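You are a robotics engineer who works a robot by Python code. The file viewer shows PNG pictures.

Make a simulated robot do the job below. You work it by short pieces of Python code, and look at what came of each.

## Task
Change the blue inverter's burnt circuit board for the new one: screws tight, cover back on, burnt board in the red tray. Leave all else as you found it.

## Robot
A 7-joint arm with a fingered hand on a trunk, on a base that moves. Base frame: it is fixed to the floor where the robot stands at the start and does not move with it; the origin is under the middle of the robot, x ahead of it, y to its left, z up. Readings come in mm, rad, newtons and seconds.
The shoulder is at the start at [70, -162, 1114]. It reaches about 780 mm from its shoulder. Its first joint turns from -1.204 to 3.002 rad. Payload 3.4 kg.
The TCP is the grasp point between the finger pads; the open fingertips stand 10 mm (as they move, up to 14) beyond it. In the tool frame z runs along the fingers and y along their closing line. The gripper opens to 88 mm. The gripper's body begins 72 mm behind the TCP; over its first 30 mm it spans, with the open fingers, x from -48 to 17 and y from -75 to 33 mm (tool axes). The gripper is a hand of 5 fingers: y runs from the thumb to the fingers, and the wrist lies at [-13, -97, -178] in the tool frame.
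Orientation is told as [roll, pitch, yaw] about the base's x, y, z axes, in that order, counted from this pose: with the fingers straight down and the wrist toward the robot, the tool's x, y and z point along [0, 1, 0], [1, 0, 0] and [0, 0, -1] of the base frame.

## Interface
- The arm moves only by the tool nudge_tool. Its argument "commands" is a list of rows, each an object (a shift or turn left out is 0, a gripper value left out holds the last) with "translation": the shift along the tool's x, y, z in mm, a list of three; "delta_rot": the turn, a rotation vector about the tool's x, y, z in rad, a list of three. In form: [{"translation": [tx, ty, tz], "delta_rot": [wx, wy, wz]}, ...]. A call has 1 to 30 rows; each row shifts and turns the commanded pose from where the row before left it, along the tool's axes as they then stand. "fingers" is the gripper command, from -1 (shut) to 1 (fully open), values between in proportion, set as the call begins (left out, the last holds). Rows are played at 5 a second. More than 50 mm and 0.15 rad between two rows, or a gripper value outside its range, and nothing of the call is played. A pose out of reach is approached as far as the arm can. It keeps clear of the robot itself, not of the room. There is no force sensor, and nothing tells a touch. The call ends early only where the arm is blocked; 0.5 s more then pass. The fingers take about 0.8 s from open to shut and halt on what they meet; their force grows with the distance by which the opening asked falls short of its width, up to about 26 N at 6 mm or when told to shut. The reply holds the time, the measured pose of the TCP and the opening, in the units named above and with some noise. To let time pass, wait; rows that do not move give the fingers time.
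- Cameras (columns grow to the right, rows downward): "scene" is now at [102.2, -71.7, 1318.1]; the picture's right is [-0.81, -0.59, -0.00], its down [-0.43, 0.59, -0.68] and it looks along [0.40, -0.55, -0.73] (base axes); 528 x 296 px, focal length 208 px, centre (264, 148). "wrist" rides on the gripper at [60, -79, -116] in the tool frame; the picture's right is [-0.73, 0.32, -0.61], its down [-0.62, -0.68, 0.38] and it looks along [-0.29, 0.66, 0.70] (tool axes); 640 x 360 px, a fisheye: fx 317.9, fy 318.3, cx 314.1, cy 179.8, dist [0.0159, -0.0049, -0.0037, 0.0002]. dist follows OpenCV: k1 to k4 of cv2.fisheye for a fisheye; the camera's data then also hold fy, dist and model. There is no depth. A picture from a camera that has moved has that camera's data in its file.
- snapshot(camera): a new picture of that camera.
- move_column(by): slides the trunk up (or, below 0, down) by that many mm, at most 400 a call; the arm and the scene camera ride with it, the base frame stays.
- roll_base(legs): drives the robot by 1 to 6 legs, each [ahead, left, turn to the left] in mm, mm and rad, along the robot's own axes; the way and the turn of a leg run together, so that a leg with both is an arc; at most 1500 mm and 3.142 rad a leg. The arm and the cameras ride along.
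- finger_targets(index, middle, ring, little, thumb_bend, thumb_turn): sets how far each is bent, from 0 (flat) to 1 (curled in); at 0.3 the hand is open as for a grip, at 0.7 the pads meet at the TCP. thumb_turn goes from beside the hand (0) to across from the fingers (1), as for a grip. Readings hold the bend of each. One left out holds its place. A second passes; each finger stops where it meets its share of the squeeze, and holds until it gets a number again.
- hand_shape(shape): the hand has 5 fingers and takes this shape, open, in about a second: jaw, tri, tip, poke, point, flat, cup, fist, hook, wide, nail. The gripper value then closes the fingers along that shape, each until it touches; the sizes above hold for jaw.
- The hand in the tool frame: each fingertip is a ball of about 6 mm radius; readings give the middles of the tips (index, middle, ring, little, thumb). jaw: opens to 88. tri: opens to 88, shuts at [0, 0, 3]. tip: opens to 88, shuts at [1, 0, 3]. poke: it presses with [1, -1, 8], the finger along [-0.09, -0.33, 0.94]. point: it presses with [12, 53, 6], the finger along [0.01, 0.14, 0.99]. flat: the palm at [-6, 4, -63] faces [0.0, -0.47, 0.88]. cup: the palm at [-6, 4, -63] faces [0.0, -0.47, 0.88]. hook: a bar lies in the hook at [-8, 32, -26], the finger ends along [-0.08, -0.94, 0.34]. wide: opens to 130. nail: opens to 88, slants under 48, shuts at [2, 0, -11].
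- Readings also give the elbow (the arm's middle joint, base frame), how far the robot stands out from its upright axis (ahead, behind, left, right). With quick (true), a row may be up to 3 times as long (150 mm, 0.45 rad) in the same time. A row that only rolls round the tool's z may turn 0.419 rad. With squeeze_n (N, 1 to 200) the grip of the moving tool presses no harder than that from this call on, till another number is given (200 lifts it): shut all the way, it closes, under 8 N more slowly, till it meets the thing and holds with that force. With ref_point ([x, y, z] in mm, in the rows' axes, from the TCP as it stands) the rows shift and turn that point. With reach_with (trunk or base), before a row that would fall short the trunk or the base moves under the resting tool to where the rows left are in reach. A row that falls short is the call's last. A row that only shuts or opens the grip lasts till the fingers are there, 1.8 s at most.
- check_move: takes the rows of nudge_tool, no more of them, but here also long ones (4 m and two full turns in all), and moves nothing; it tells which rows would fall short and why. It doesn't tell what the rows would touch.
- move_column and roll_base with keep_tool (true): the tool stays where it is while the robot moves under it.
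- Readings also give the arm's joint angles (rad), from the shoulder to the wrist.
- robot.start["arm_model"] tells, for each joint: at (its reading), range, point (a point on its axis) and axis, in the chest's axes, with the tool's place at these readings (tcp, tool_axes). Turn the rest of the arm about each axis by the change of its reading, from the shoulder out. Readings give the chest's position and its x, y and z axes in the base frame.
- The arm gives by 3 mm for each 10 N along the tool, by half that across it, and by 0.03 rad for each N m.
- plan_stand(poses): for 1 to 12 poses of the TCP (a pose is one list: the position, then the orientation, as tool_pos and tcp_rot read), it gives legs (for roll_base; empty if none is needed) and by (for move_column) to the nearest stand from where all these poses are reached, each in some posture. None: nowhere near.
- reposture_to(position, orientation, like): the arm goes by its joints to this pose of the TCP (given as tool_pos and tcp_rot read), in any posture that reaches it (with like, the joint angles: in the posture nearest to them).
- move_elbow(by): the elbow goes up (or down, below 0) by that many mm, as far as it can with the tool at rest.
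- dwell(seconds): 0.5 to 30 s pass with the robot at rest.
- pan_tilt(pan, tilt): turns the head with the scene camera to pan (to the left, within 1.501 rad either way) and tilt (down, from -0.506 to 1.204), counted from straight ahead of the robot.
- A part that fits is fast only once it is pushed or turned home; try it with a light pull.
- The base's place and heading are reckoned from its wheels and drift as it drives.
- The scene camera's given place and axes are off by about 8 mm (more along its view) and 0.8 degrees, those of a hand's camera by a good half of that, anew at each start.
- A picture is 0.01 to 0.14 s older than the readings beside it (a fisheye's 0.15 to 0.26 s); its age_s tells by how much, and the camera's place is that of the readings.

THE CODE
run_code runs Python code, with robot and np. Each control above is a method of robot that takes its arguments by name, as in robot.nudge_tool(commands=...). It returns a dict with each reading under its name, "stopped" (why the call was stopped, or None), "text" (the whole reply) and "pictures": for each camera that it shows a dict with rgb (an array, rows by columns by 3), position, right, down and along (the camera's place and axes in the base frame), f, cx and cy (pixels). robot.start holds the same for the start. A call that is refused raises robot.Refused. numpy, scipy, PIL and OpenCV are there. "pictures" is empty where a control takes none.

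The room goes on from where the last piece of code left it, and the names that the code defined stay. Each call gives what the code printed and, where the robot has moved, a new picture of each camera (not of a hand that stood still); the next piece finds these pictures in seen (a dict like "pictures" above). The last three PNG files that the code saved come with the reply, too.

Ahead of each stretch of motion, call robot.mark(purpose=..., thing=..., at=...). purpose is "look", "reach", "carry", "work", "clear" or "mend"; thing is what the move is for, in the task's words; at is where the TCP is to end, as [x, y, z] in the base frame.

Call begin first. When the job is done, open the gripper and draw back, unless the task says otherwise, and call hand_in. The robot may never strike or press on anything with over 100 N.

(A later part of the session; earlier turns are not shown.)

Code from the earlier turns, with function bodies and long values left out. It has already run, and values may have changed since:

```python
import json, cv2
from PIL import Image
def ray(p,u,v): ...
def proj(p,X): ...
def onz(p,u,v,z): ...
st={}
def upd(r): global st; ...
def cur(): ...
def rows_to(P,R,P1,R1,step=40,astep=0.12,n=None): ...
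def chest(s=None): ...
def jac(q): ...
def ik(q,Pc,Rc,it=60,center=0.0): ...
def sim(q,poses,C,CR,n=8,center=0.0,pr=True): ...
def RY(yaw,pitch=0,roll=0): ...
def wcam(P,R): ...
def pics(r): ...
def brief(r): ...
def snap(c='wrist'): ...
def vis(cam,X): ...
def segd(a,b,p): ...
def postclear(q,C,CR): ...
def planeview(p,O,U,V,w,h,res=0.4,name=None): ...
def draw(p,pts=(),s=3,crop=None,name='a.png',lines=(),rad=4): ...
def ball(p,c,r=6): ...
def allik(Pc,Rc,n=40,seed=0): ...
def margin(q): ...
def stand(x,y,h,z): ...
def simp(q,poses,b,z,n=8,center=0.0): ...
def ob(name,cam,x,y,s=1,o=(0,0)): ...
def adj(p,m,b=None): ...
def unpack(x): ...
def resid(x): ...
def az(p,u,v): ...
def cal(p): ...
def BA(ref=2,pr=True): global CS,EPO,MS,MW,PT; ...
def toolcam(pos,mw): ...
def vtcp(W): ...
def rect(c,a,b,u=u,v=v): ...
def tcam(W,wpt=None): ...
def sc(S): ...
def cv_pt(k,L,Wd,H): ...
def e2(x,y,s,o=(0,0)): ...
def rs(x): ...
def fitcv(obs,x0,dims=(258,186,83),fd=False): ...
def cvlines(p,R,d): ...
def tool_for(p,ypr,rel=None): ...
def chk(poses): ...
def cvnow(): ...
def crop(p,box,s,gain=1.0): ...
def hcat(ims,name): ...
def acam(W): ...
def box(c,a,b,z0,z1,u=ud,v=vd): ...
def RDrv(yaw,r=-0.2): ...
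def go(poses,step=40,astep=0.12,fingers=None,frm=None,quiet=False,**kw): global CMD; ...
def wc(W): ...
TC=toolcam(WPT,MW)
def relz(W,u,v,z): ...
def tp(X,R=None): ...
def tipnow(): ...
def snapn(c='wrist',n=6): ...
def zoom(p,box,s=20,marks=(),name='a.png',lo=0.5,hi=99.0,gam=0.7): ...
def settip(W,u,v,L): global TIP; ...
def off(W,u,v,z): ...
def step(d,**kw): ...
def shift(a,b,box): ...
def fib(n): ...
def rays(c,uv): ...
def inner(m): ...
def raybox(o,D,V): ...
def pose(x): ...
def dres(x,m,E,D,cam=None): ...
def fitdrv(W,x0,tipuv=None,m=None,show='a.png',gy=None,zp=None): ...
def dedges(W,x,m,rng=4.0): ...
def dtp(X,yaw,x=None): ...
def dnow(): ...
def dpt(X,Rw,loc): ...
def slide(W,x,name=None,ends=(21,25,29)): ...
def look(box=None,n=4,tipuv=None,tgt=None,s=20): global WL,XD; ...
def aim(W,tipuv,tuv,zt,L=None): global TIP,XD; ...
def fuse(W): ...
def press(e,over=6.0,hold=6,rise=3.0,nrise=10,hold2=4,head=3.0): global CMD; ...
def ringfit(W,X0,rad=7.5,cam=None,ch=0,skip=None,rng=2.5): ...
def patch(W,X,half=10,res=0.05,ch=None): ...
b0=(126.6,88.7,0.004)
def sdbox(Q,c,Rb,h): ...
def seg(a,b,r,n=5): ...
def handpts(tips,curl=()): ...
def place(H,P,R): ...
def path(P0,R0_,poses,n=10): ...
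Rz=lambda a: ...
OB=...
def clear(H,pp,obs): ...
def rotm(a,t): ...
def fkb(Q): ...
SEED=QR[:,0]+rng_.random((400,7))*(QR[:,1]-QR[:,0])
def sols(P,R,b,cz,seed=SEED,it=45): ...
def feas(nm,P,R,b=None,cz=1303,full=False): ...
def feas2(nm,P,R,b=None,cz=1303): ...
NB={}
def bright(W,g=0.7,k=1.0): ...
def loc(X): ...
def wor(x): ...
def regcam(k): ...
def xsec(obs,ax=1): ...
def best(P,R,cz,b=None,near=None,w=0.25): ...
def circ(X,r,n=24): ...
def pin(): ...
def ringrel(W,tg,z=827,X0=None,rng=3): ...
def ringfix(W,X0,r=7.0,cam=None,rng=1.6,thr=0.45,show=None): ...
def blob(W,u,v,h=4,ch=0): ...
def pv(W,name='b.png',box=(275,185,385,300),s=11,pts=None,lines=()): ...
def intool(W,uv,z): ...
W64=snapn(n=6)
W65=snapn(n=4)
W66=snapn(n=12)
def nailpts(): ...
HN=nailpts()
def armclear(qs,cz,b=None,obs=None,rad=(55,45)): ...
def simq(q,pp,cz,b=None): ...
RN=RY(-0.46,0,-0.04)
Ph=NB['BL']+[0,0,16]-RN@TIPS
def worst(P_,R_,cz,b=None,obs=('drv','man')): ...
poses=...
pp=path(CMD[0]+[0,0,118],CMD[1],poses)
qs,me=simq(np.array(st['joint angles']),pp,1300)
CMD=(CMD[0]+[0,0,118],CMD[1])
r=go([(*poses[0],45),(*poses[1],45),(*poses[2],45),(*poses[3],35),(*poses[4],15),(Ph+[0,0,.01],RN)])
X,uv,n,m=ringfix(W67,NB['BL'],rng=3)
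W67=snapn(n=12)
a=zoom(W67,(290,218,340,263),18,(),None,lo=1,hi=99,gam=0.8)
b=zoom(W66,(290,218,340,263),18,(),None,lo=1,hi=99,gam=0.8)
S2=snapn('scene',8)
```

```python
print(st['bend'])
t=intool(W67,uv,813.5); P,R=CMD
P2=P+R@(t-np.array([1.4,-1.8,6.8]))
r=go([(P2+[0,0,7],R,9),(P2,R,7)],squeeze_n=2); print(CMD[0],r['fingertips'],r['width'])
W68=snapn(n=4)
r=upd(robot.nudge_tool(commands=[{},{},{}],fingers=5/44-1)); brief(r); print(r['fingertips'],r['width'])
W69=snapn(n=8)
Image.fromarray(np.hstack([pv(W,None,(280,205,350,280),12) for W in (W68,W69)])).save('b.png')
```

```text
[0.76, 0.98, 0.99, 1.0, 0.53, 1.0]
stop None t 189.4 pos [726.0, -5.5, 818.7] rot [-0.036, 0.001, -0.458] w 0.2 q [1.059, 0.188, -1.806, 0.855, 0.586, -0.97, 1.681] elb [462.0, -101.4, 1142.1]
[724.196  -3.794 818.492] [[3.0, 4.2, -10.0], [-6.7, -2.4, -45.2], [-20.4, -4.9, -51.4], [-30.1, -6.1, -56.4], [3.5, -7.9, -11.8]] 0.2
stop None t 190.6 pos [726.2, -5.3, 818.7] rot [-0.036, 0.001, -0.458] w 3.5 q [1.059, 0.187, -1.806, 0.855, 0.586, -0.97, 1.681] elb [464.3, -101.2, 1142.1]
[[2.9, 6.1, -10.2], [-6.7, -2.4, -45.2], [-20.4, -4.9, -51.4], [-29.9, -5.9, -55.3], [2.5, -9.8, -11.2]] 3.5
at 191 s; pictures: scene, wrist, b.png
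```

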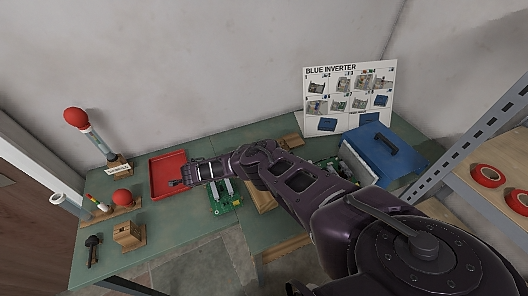

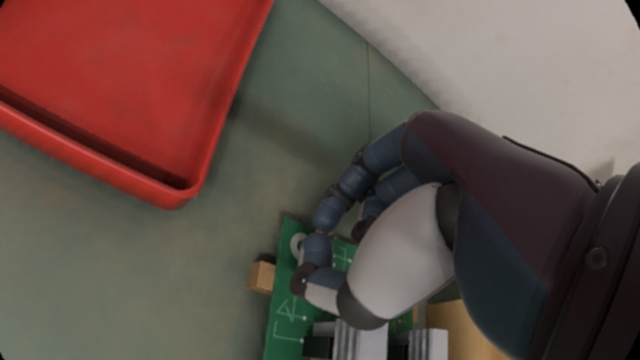

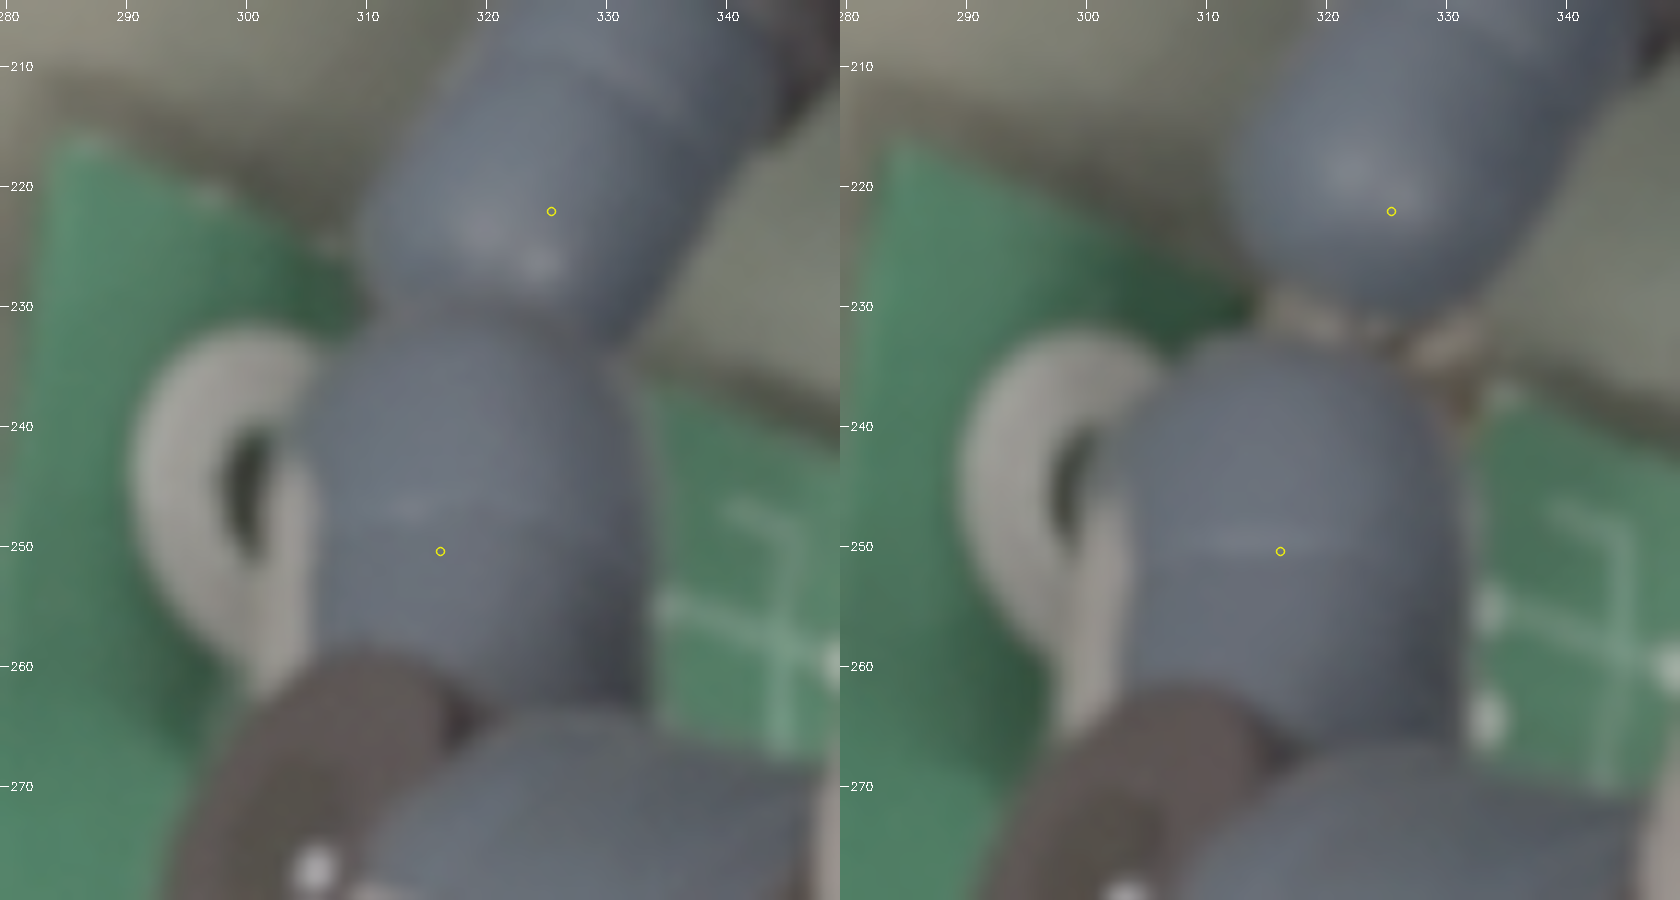

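```python
W69=snapn(n=12)
X9,uv9,n,m=ringfix(W69,onz(wc(W69),301.8,246.3,813.5)); print(X9,uv9,n,[intool(W69,uv9,z) for z in (812.5,813.5)])
def screwlines(c,ax=(0,0,1),L=9):
    """outline of a screw in tool axes; c = middle of the head's underside"""
    ax=np.array(ax,float); ax/=np.linalg.norm(ax); a=np.cross([0,1,0],ax); a/=np.linalg.norm(a); b=np.cross(ax,a); t=np.linspace(0,2*np.pi,25); c=np.array(c,float)
    cc=lambda h,r: c+ax*h+r*(np.outer(np.cos(t),a)+np.outer(np.sin(t),b))
    return [cc(0,4.5),cc(-2.2,4.5),cc(-3.6,3.2),cc(L,2),[c,c+ax*L]]
a=draw(dict(TC,rgb=zoom(W69,(0,0,640,360),1,(),None,gam=0.55)),[],20,(295,220,340,260),None)
b=draw(dict(TC,rgb=zoom(W69,(0,0,640,360),1,(),None,gam=0.55)),[],20,(295,220,340,260),None,screwlines((0.5,-1.6,-9.2)))
c_=draw(dict(TC,rgb=bright(W64,0.55)['rgb']),[],20,(300,215,345,255),None,screwlines((0.5,-0.2,-8.4)))
d_=draw(dict(TC,rgb=bright(W65,0.55)['rgb']),[],20,(300,215,345,255),None)
Image.fromarray(np.vstack([np.hstack([a,b]),np.hstack([c_,d_])])).save('a.png')
```

```text
[724.998  -2.773 813.5  ] [301.824 246.659] 39 [array([ 0.89 , -1.772,  6.174]), array([ 1.393, -2.407,  5.156])]
at 191 s; pictures: a.png
```

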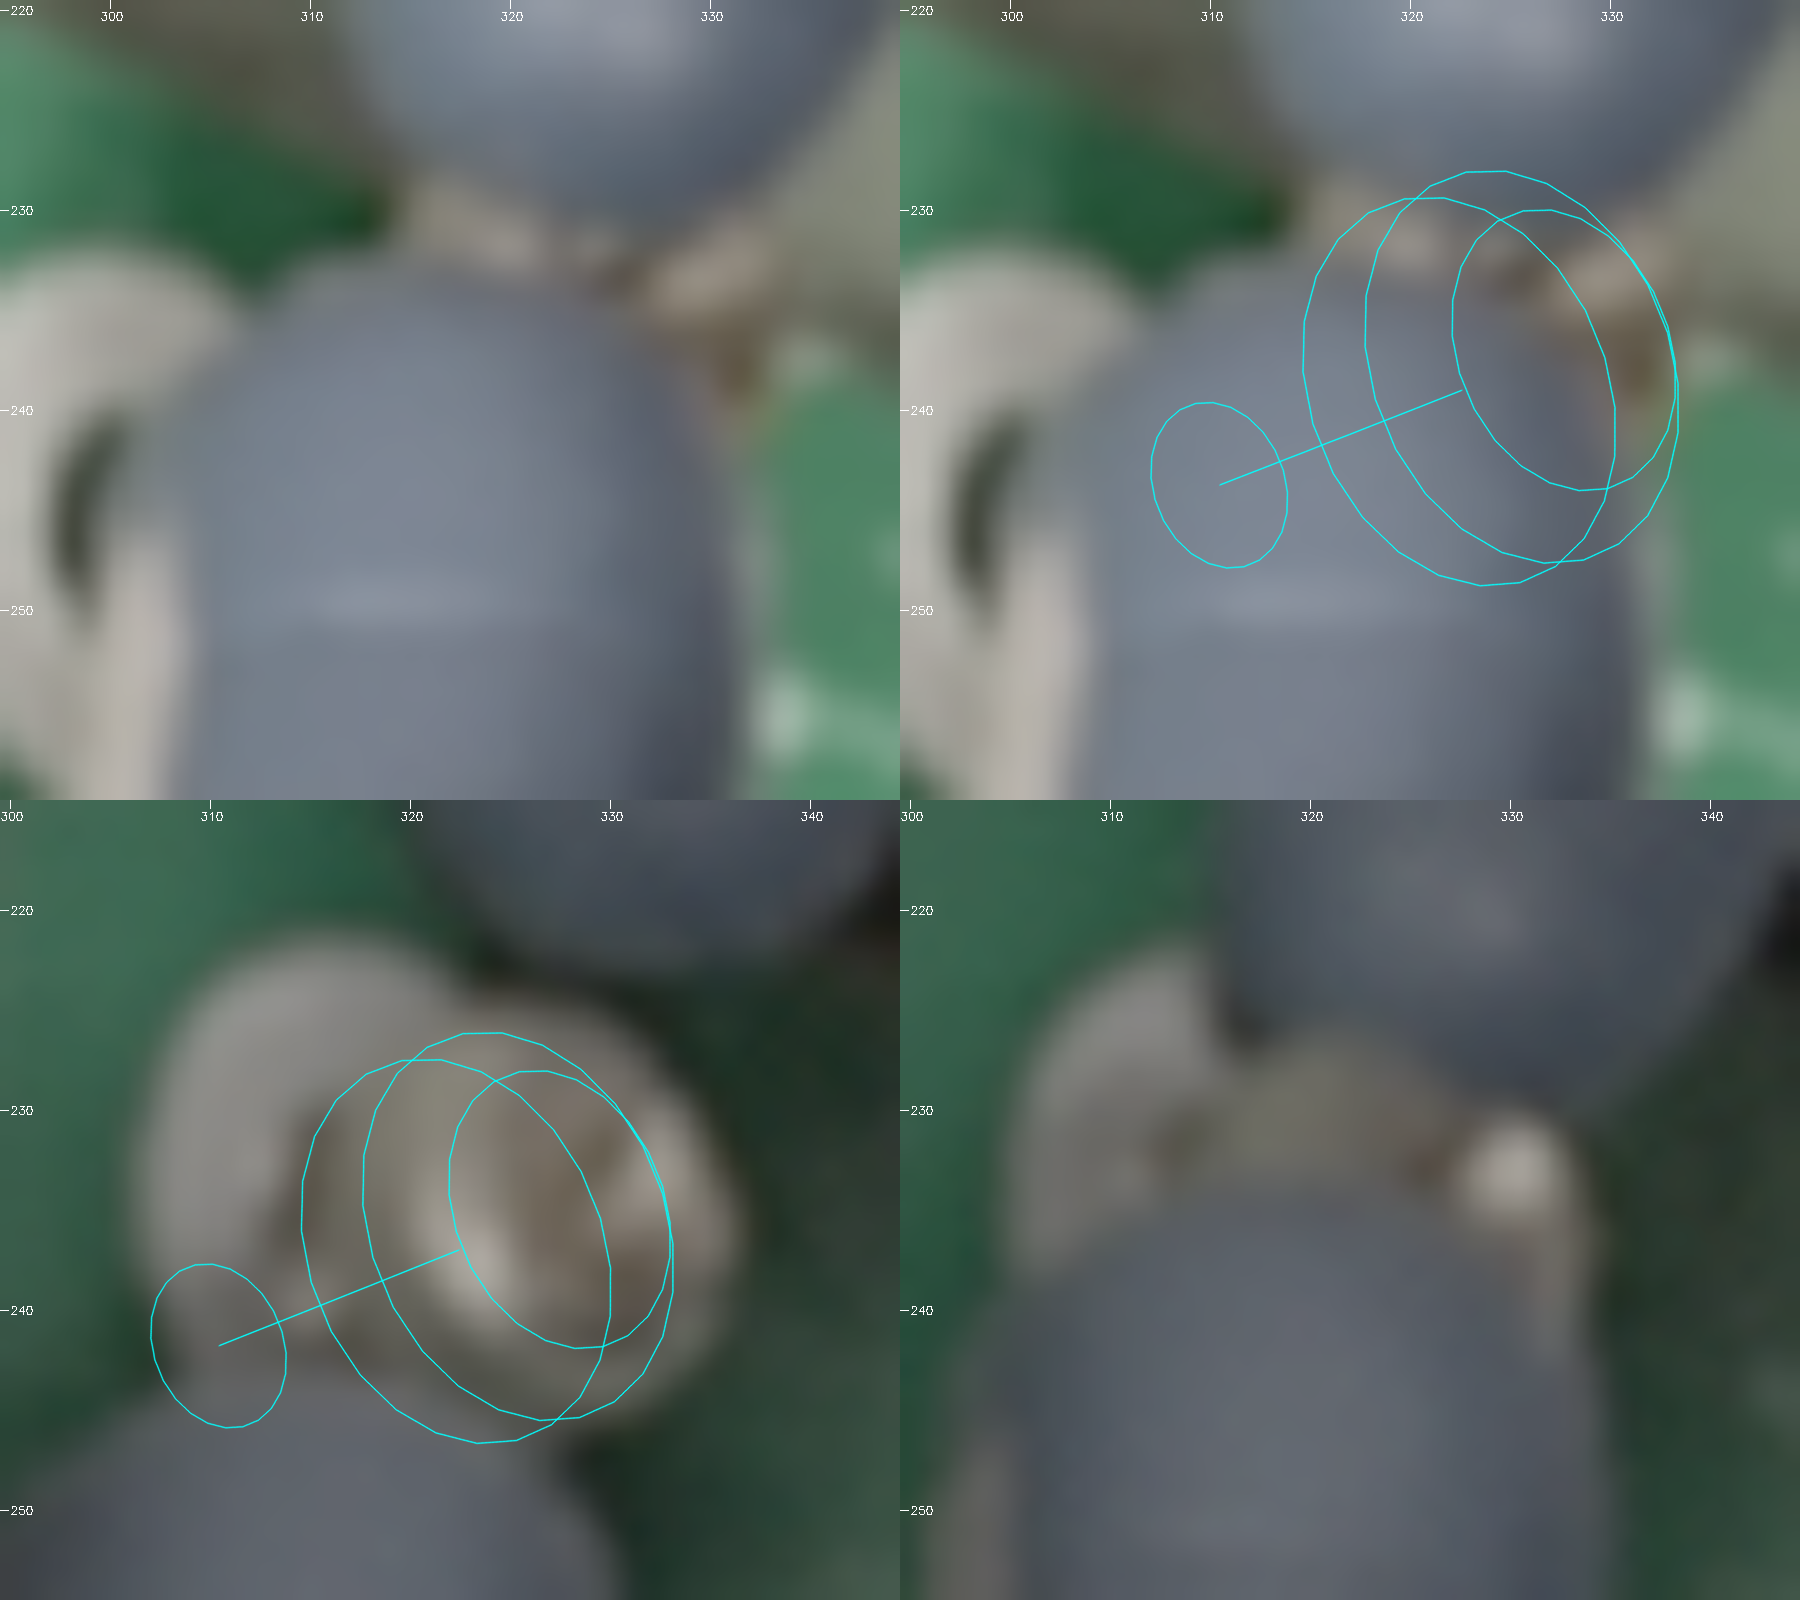

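```python
P,R=CMD; P2=P+R@[0.0,-1.1,0]; P2[2]=P[2]-2
r=go([(P2,R),(P2-[0,0,6.3],R,1.6),(P2-[0,0,6.31],R)]); print(CMD[0],r['fingertips'],r['width'])
W70=snapn(n=8)
Image.fromarray(np.hstack([pv(W,None,(290,210,350,265),15) for W in (W69,W70)])).save('b.png')
```

```text
stop None t 192.3 pos [726.0, -3.8, 813.3] rot [-0.035, -0.003, -0.457] w 3.8 q [1.045, 0.169, -1.803, 0.817, 0.579, -0.951, 1.677] elb [460.5, -98.0, 1138.9]
[723.21   -3.306 810.182] [[2.8, 7.5, -11.6], [-6.7, -2.4, -45.2], [-20.4, -4.9, -51.4], [-29.9, -5.9, -55.3], [3.1, -8.7, -10.9]] 3.8
at 192 s; pictures: scene, wrist, b.png
```

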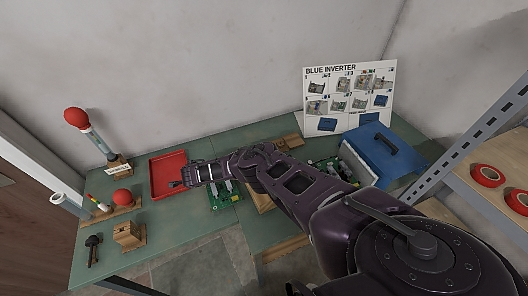

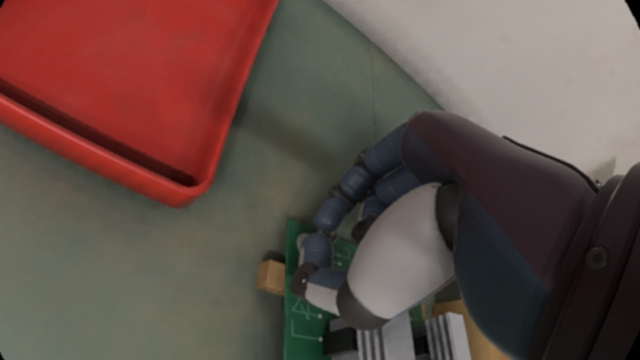

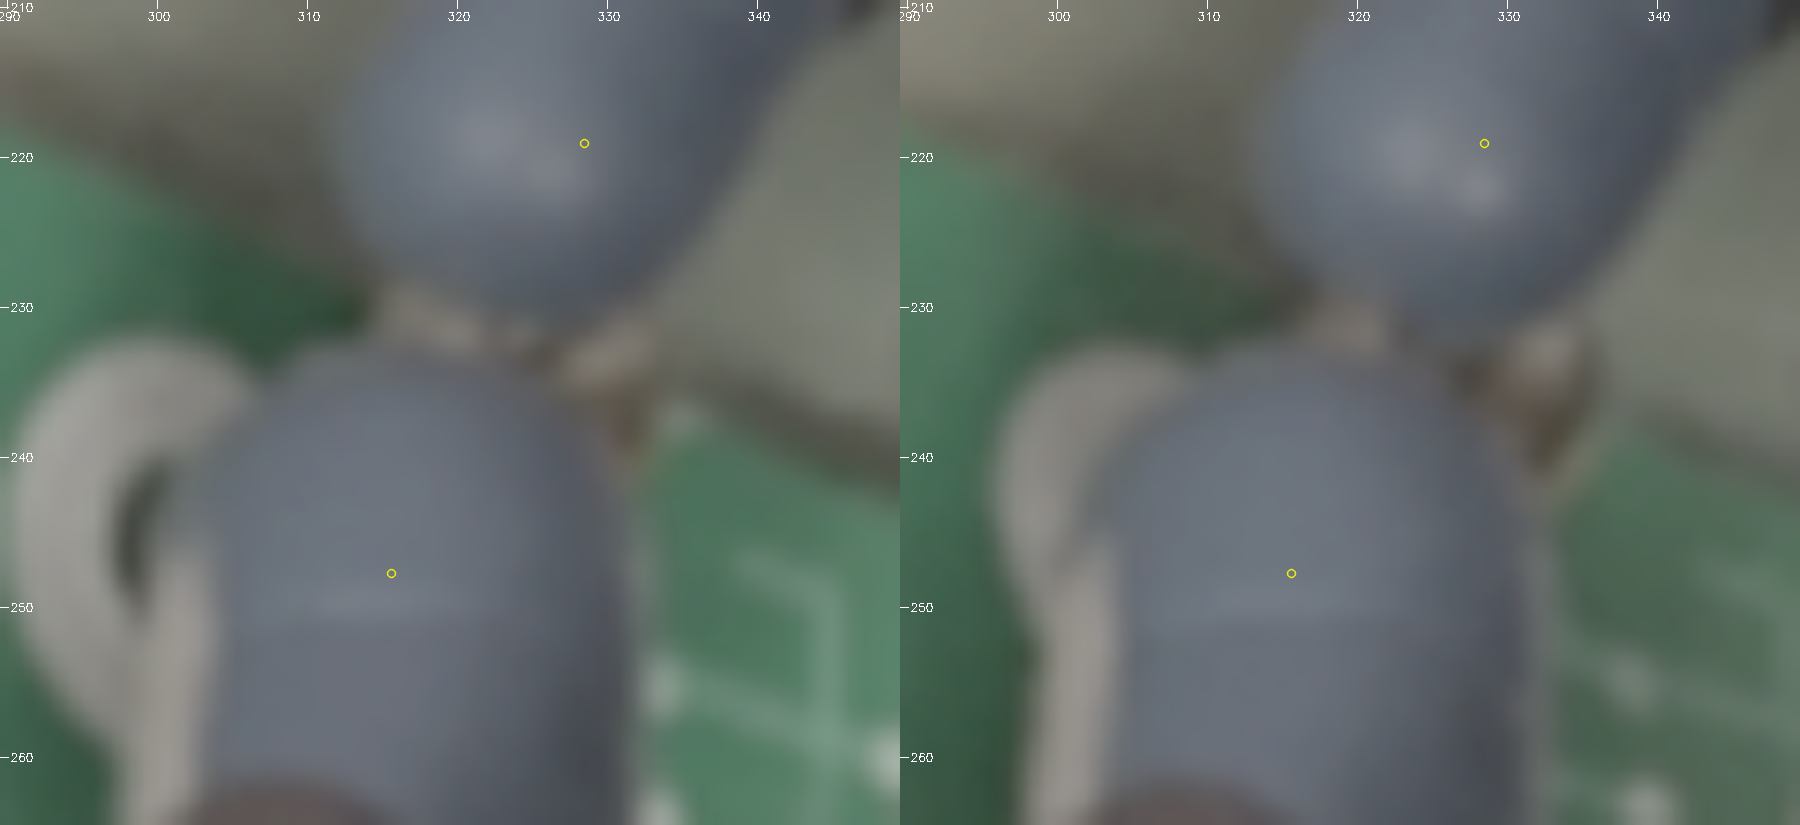

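```python
Image.fromarray(np.hstack([pv(W,None,(230,190,490,360),3.6,pts=[]) if False else draw(dict(TC,rgb=bright(W,0.6)['rgb']),[],4,(240,190,480,360),None) for W in (W69,W70)])).save('a.png')
S3=snapn('scene',6)
Image.fromarray(np.hstack([cv2.resize(bright(s_,0.8)['rgb'][165:225,195:255],None,fx=14,fy=14,interpolation=cv2.INTER_LANCZOS4) for s_ in (S2,S3)])).save('b.png')
X10,uv10,n,m=ringfix(W70,onz(wc(W70),308,247,813.5)); print(X10,uv10,n,[intool(W70,uv10,z) for z in (808,810,812,813.5)], W70['position']-W70['tcp'][1]@np.array([60,-78,-115.3]), W69['position']-W69['tcp'][1]@np.array([60,-78,-115.3]))
```

```text
[723.753  -2.153 813.5  ] [308.204 246.914] 28 [array([-1.936, -0.2  ,  5.37 ]), array([-0.872, -1.508,  3.328]), array([ 0.192, -2.817,  1.286]), array([ 0.99 , -3.798, -0.246])] [727.16   -3.898 813.705] [727.213  -4.242 817.556]
at 192 s; pictures: a.png, b.png
```

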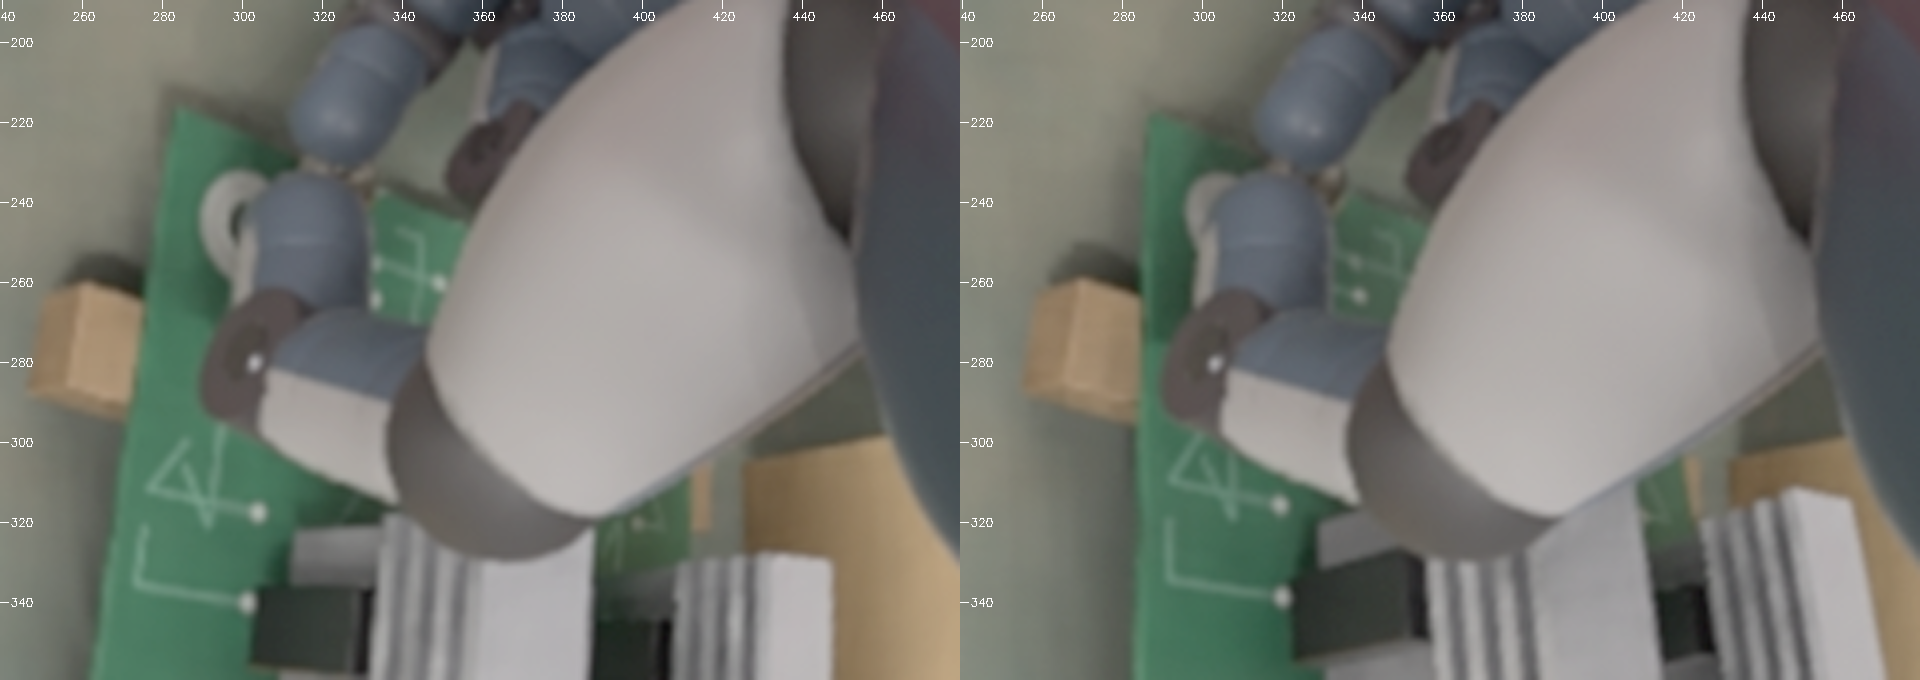

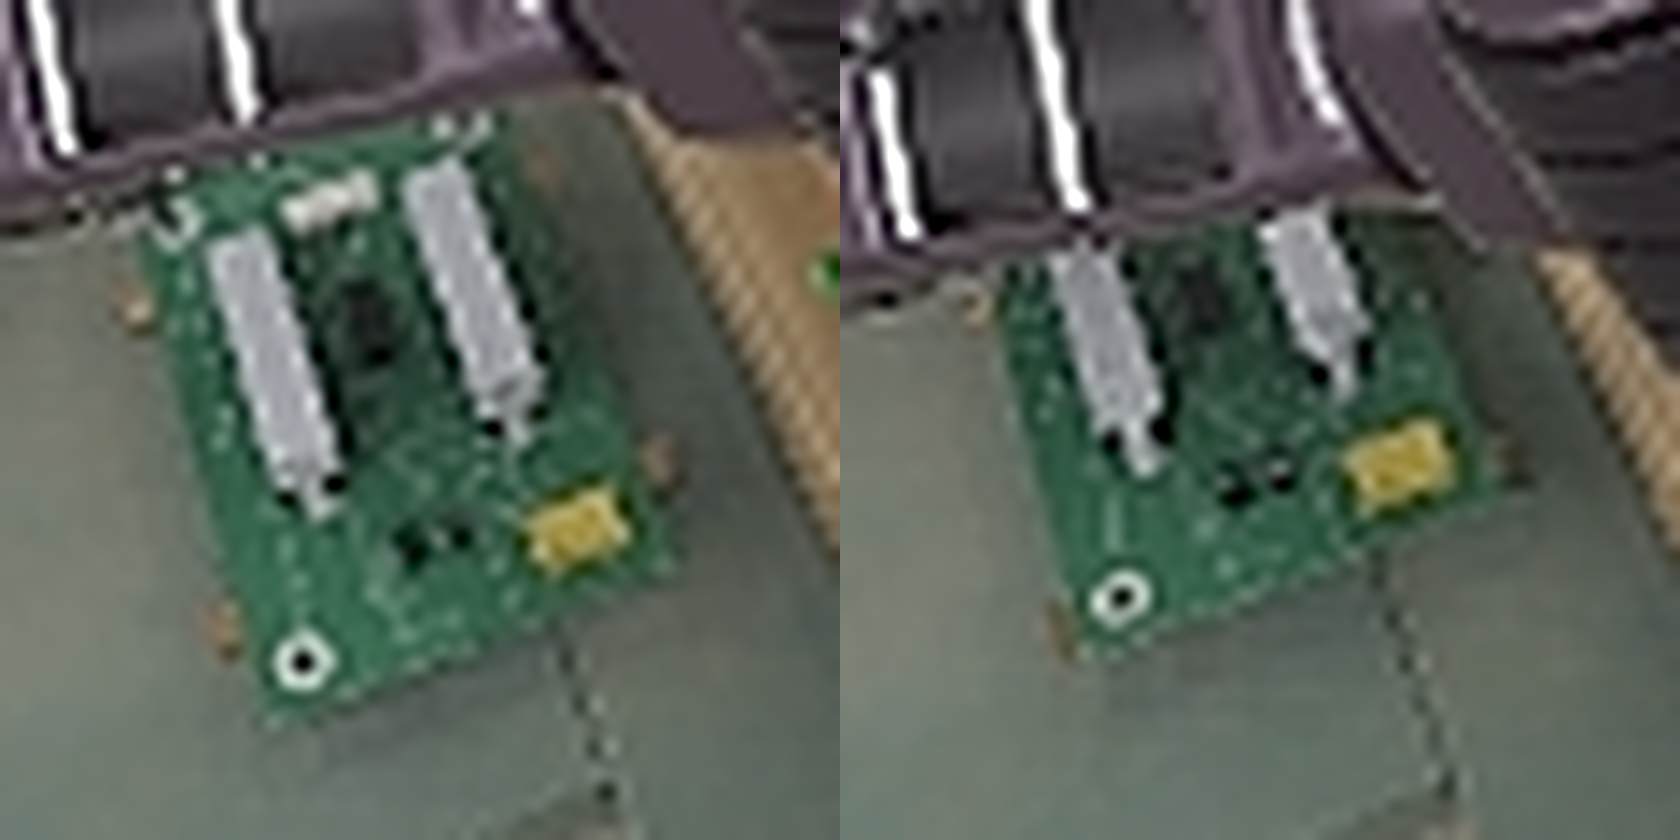

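```python
robot.mark(purpose="mend", thing="back-left screw into its hole in the new board", at=[724,-4,812])
P,R=CMD; Cc=np.array([2.5,-1.5,-11]); Pa=P+[0,0,3.8]; cw=Pa+R@Cc
R2=RY(-0.46,0,-0.19); Pb=cw-2.0*RY(-0.46)[:,0]-R2@Cc
r=go([(Pa,R,1.3),(Pb,R2),(Pb+[0,0,.01],R2),(Pb+[0,0,.02],R2)],astep=0.04); print(CMD[0],r['fingertips'],r['width'])
W71=snapn(n=10)
Image.fromarray(np.hstack([pv(W71,None,(280,210,345,270),15,pts=[]),draw(dict(TC,rgb=bright(W71,0.6)['rgb']),[],4,(240,135,480,360),None)])).save('b.png')
```

```text
stop None t 194.7 pos [723.5, -6.5, 813.9] rot [-0.191, 0.003, -0.459] w 5.5 q [1.044, 0.063, -1.812, 0.654, 0.641, -1.035, 1.527] elb [461.9, -63.4, 1138.0]
[721.614  -6.527 814.563] [[4.0, 9.0, -9.4], [-6.6, -2.8, -41.8], [-20.8, -5.6, -50.2], [-29.6, -6.8, -54.0], [2.9, -8.3, -12.2]] 5.5
at 195 s; pictures: scene, wrist, b.png
```

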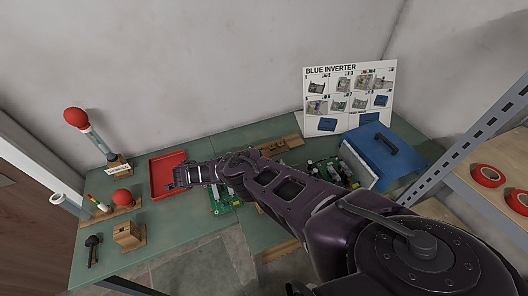

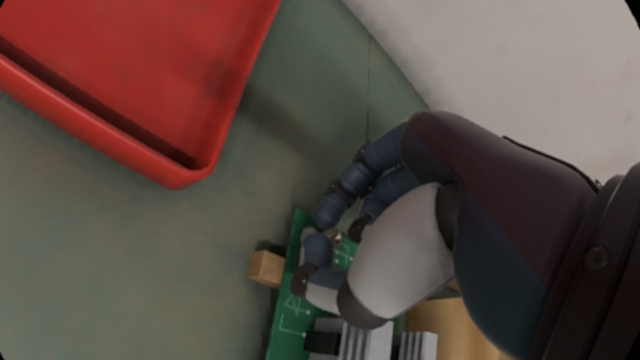

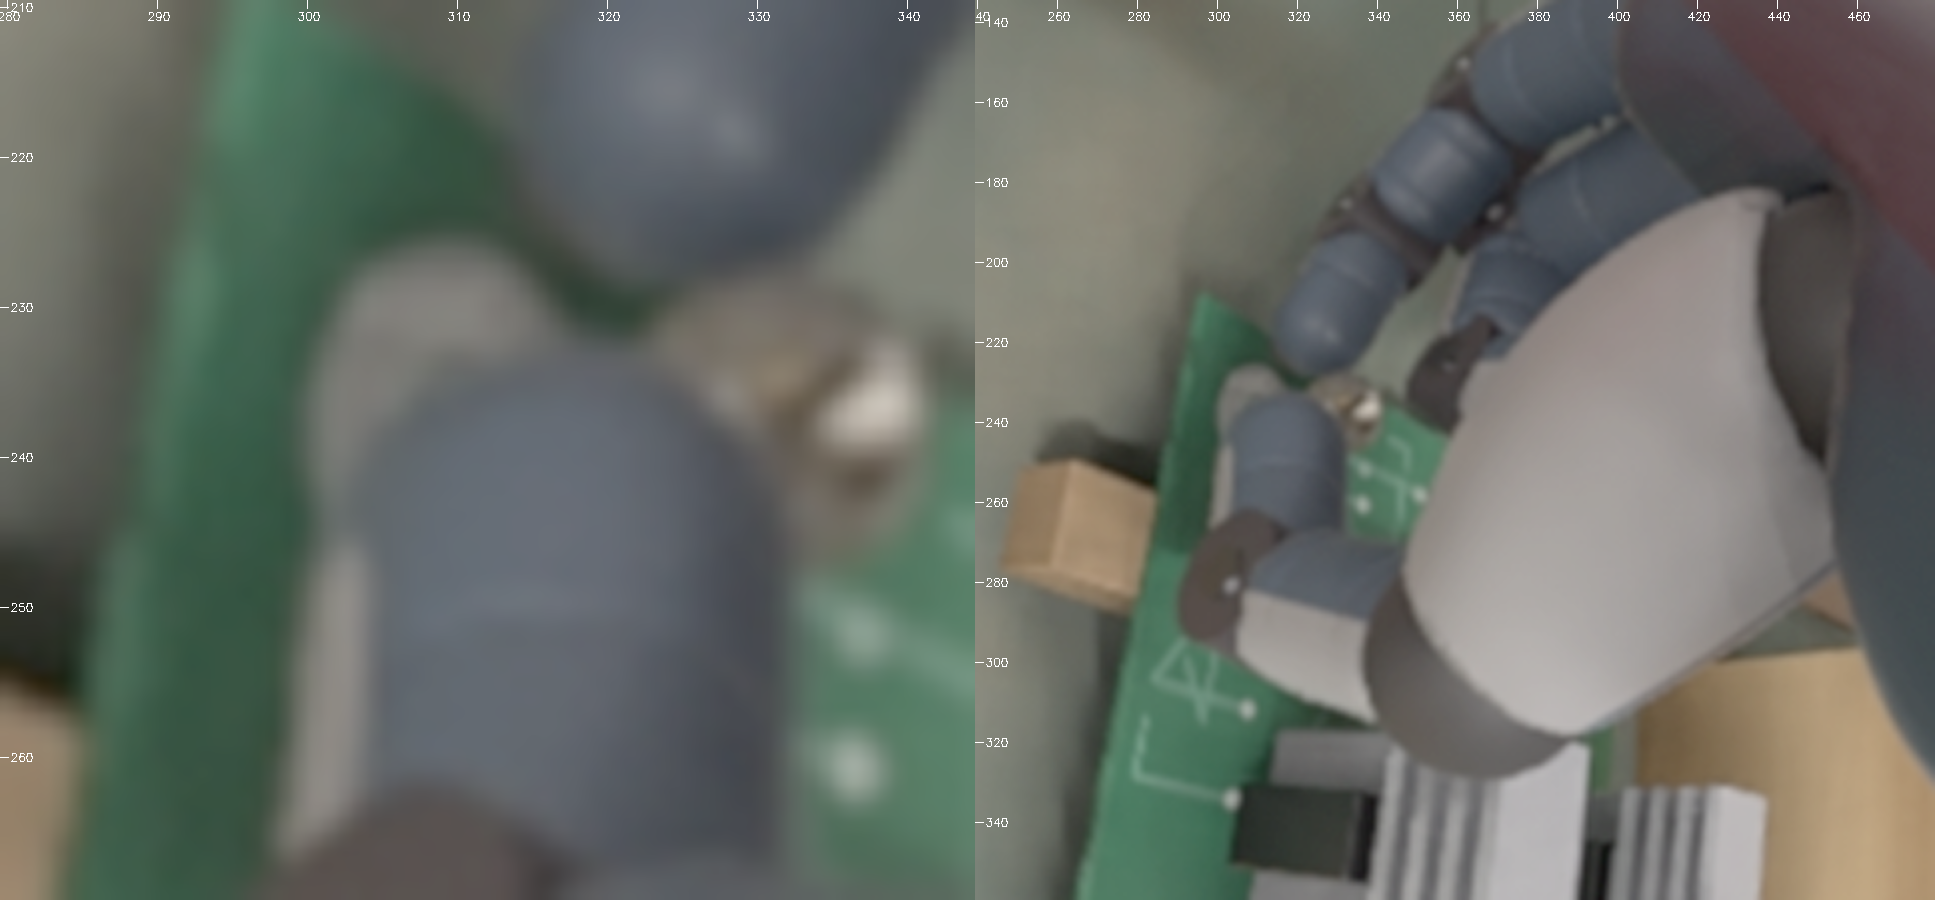

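```python
def rectb(W,O,yaw,ur=(25,-65),vr=(35,-60),res=0.16,cam=None):
    cb=cam or wc(W); Y,X=np.meshgrid(np.arange(*vr,-res),np.arange(*ur,-res)); Pw=np.stack([X,Y,0*X],-1)@Rz(yaw).T+O
    uv=proj(cb,Pw).astype(np.float32); im=cv2.remap(bright(W,0.6)['rgb'],uv[...,0],uv[...,1],cv2.INTER_CUBIC); im=np.ascontiguousarray(im)
    cv2.circle(im,(int(ur[0]*0+vr[0]/res),int(ur[0]/res)),int(7/res),(255,0,0),1); return im
Image.fromarray(np.hstack([rectb(W,NB['BL'],-0.149) for W in (W69,W70,W71)])).save('a.png')
X11,uv11,n,m=ringfix(W71,onz(wc(W71),310.5,240.3,813.5)); print(X11,uv11,n,[intool(W71,uv11,z) for z in (811,812,813,814)], W71['position']-W71['tcp'][1]@np.array([60,-78,-115.3]))
S4=snapn('scene',6)
Image.fromarray(np.hstack([cv2.resize(bright(s_,0.8)['rgb'][165:225,195:255],None,fx=14,fy=14,interpolation=cv2.INTER_LANCZOS4) for s_ in (S2,S4)])).save('b.png')
def ony(uv,y):
    o,d=ray(TC,*uv); return o+d*(y-o[1])/d[1]
for y in (-1.5,-0.5,0.5): print(y,ony((333.5,237.7),y),ony((328.6,234.7),y),ony((325.6,234.2),y))
```

```text
[723.348  -7.16  813.5  ] [310.701 240.618] 37 [array([-0.671,  2.081,  3.077]), array([-0.083,  1.321,  1.947]), array([0.504, 0.561, 0.817]), array([ 1.092, -0.199, -0.312])] [722.355  -7.957 813.754]
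-1.5 [ -1.139  -1.5   -14.847] [  1.425  -1.5   -14.344] [  2.303  -1.5   -13.277]
-0.5 [ -1.955  -0.5   -13.527] [  0.643  -0.5   -13.017] [  1.532  -0.5   -11.936]
0.5 [ -2.772   0.5   -12.207] [ -0.14    0.5   -11.691] [  0.762   0.5   -10.596]
at 195 s; pictures: a.png, b.png
```

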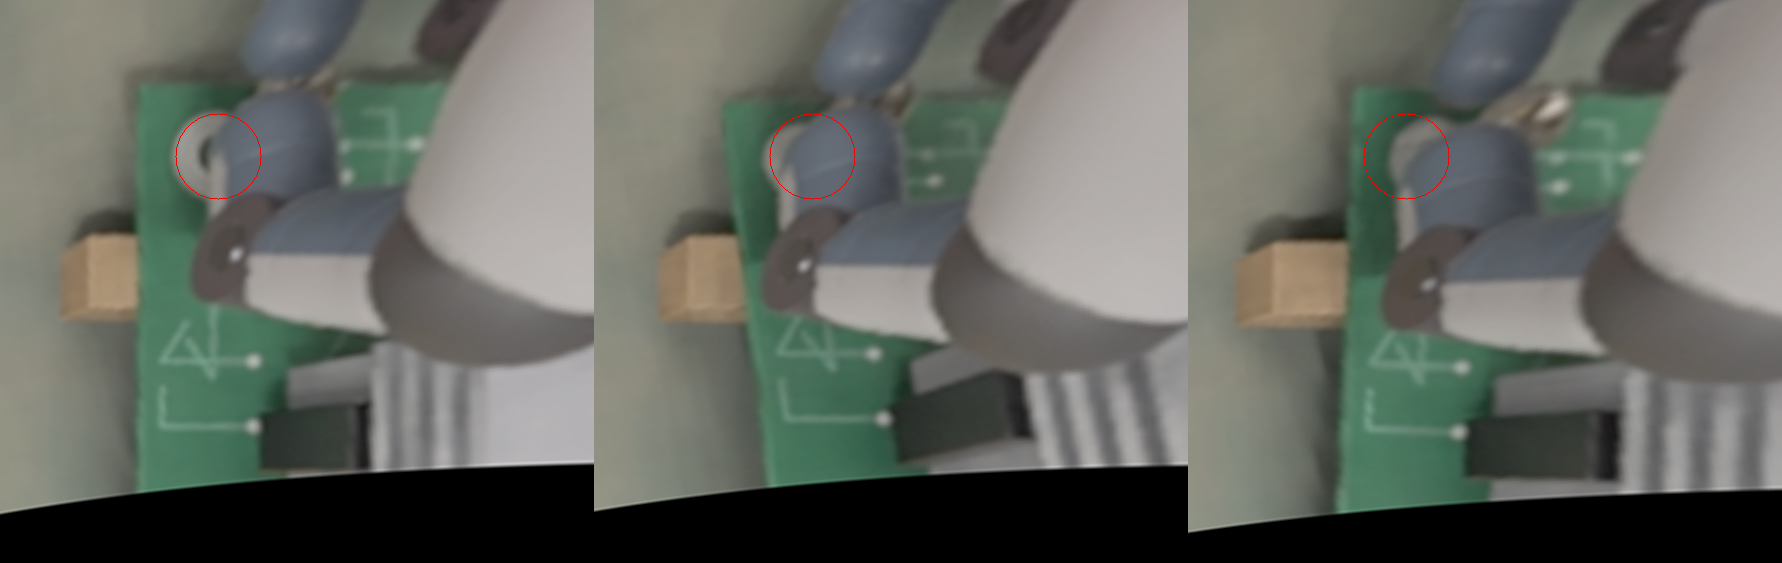

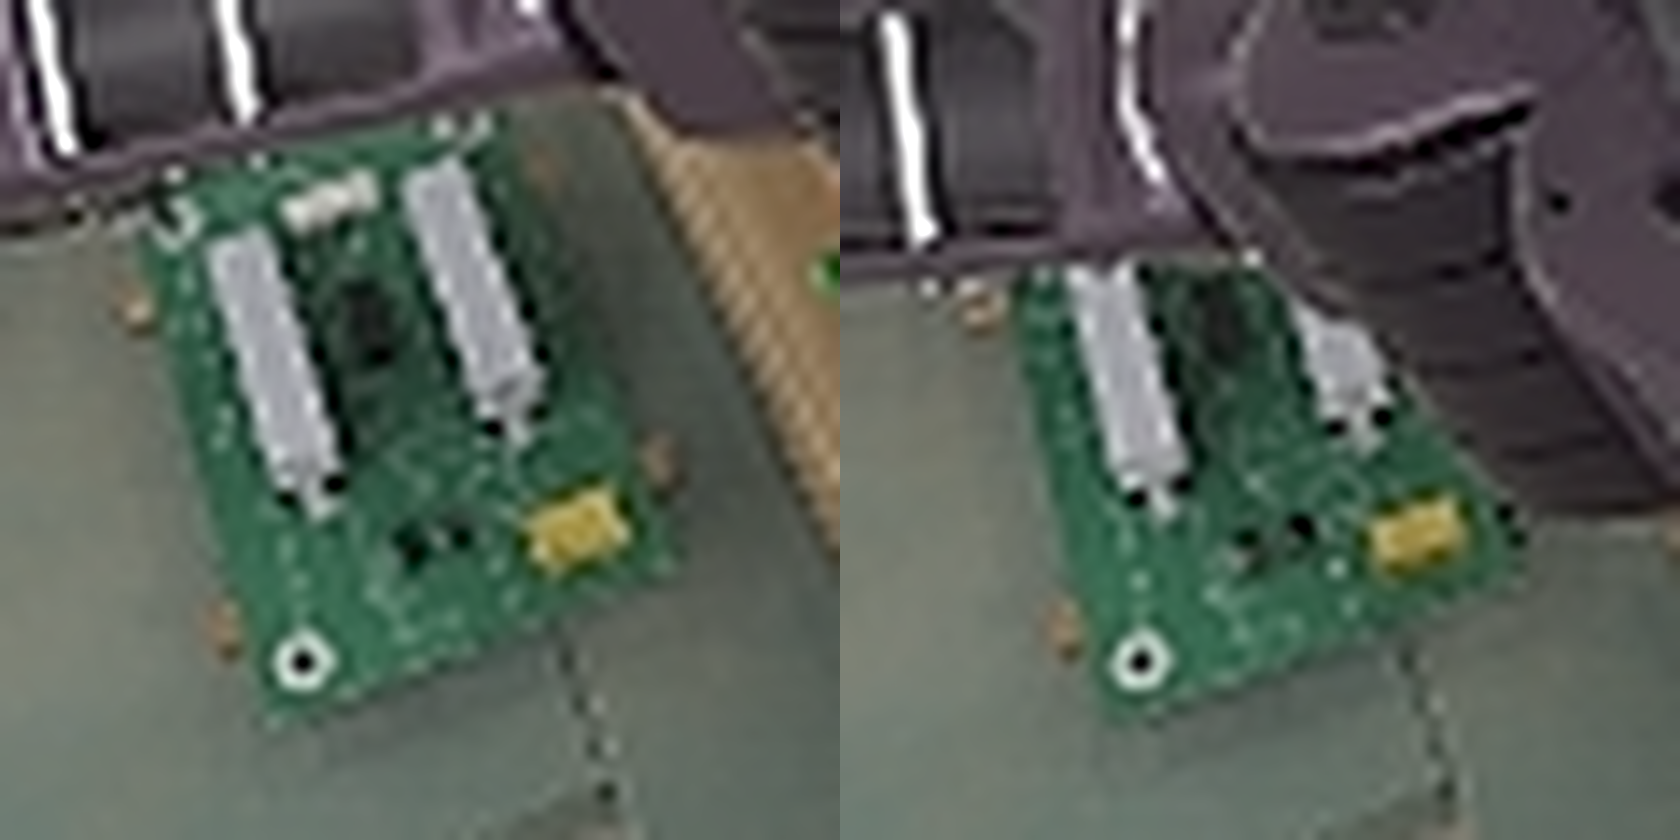

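```python
P,R=CMD
r=go([(P+R@[0,0.5,0]+[0,0,-3.6],R,1.3),(P+R@[0,0.5,0]+[0,0,-3.61],R),(P+R@[0,0.5,0]+[0,0,-3.62],R)]); print(CMD[0],r['fingertips'],r['width'])
W72=snapn(n=8); print(W72['position']-W72['tcp'][1]@np.array([60,-78,-115.3]))
Image.fromarray(np.hstack([pv(W72,None,(280,210,345,270),15,pts=[]),draw(dict(TC,rgb=bright(W72,0.6)['rgb']),[],4,(240,135,480,360),None)])).save('b.png')
```

```text
stop None t 196.1 pos [723.1, -8.0, 811.4] rot [-0.191, 0.003, -0.459] w 5.1 q [1.035, 0.049, -1.81, 0.616, 0.642, -1.014, 1.513] elb [457.6, -54.8, 1136.8]
[722.063  -6.749 810.943] [[4.0, 9.0, -9.4], [-6.1, -2.9, -39.6], [-20.8, -4.8, -46.9], [-31.3, -6.9, -51.2], [1.9, -8.6, -12.0]] 5.1
[724.155  -7.757 810.554]
at 196 s; pictures: scene, wrist, b.png
```

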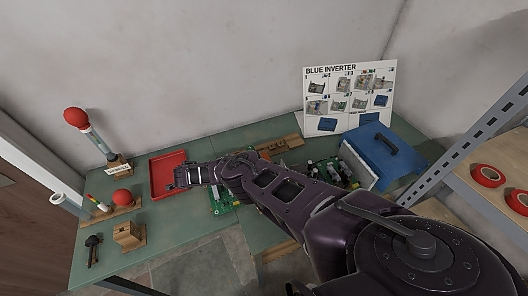

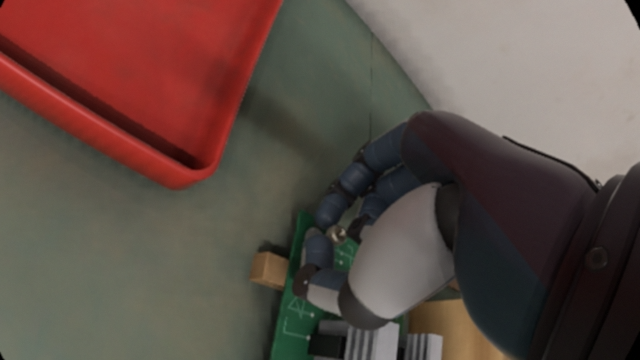

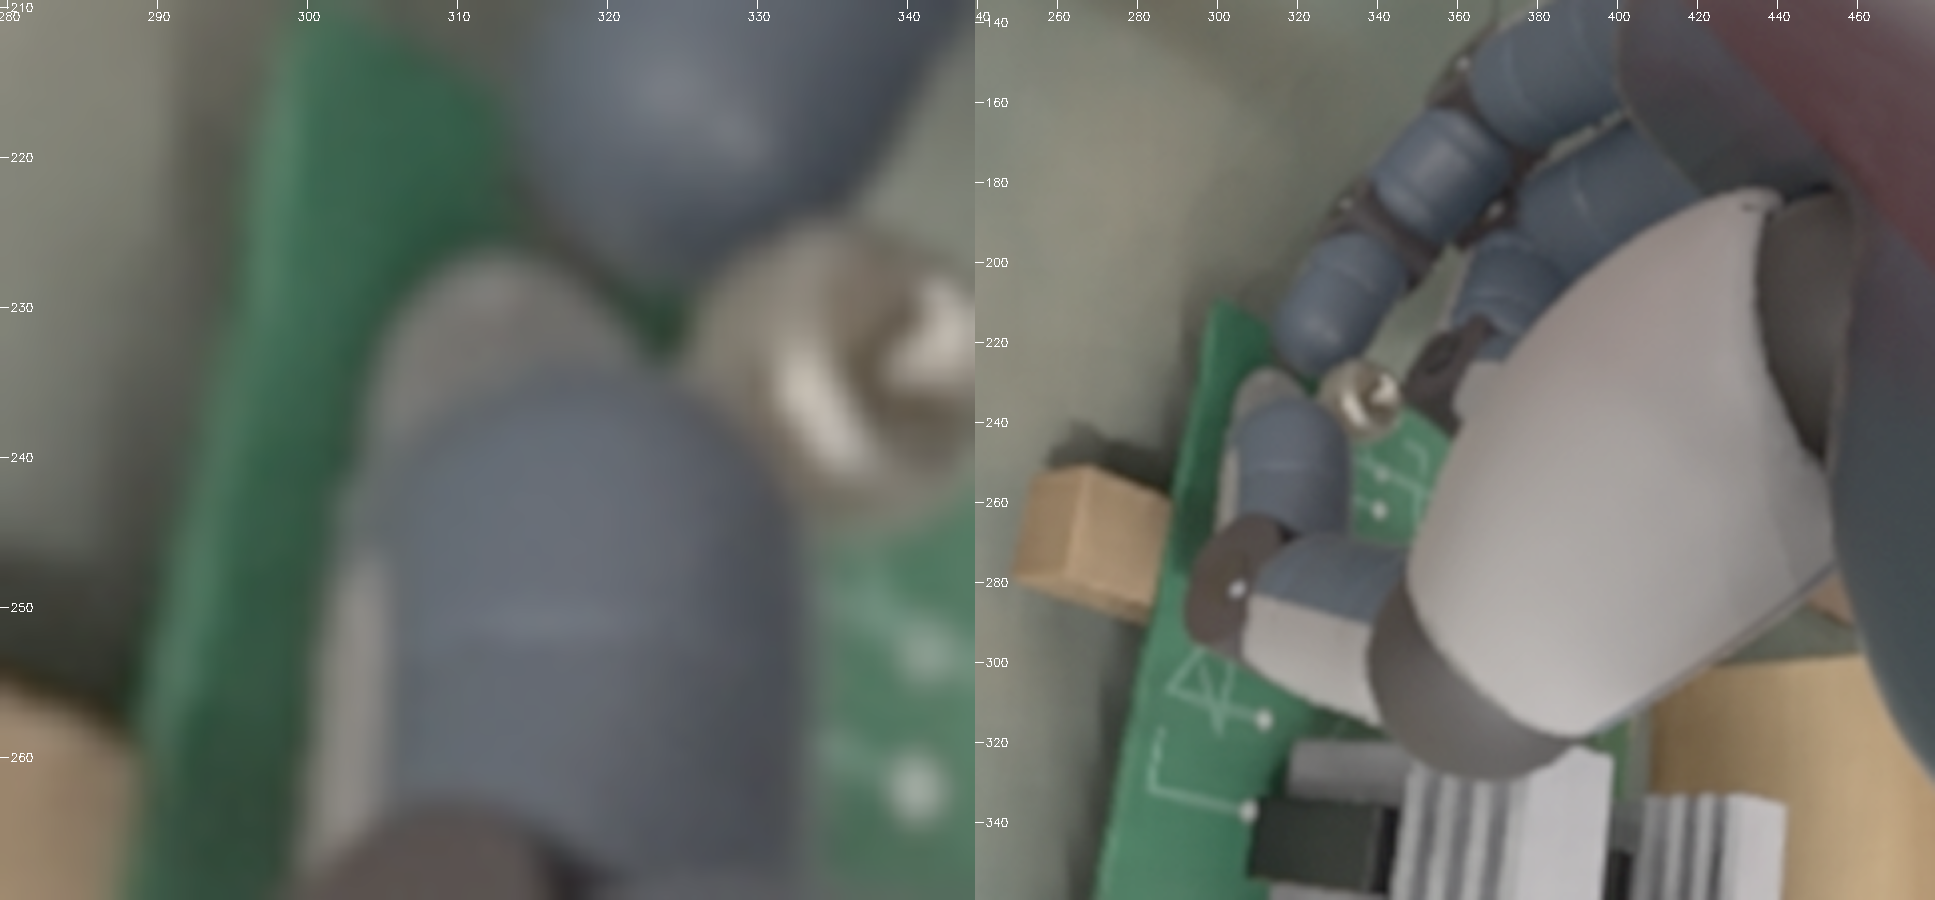

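```python
P,R=CMD; ex=RY(-0.46)[:,0]
r=go([(P+2.2*ex,R,1.1),(P+2.21*ex,R),(P+2.22*ex,R)]); print(CMD[0],r['fingertips'],r['width'])
W73=snapn(n=8); print(W73['position']-W73['tcp'][1]@np.array([60,-78,-115.3]))
Image.fromarray(np.hstack([pv(W,None,(290,205,365,265),13,pts=[]) for W in (W72,W73)])).save('b.png')
```

```text
stop None t 196.9 pos [723.9, -7.0, 811.5] rot [-0.191, 0.003, -0.459] w 5.1 q [1.033, 0.038, -1.806, 0.597, 0.646, -1.009, 1.506] elb [458.7, -54.4, 1135.9]
[723.048  -4.759 810.943] [[4.0, 9.0, -9.4], [-6.1, -2.9, -39.6], [-20.8, -4.8, -46.9], [-31.3, -6.9, -51.2], [1.9, -8.6, -12.0]] 5.1
[724.855  -6.757 810.854]
at 197 s; pictures: scene, wrist, b.png
```

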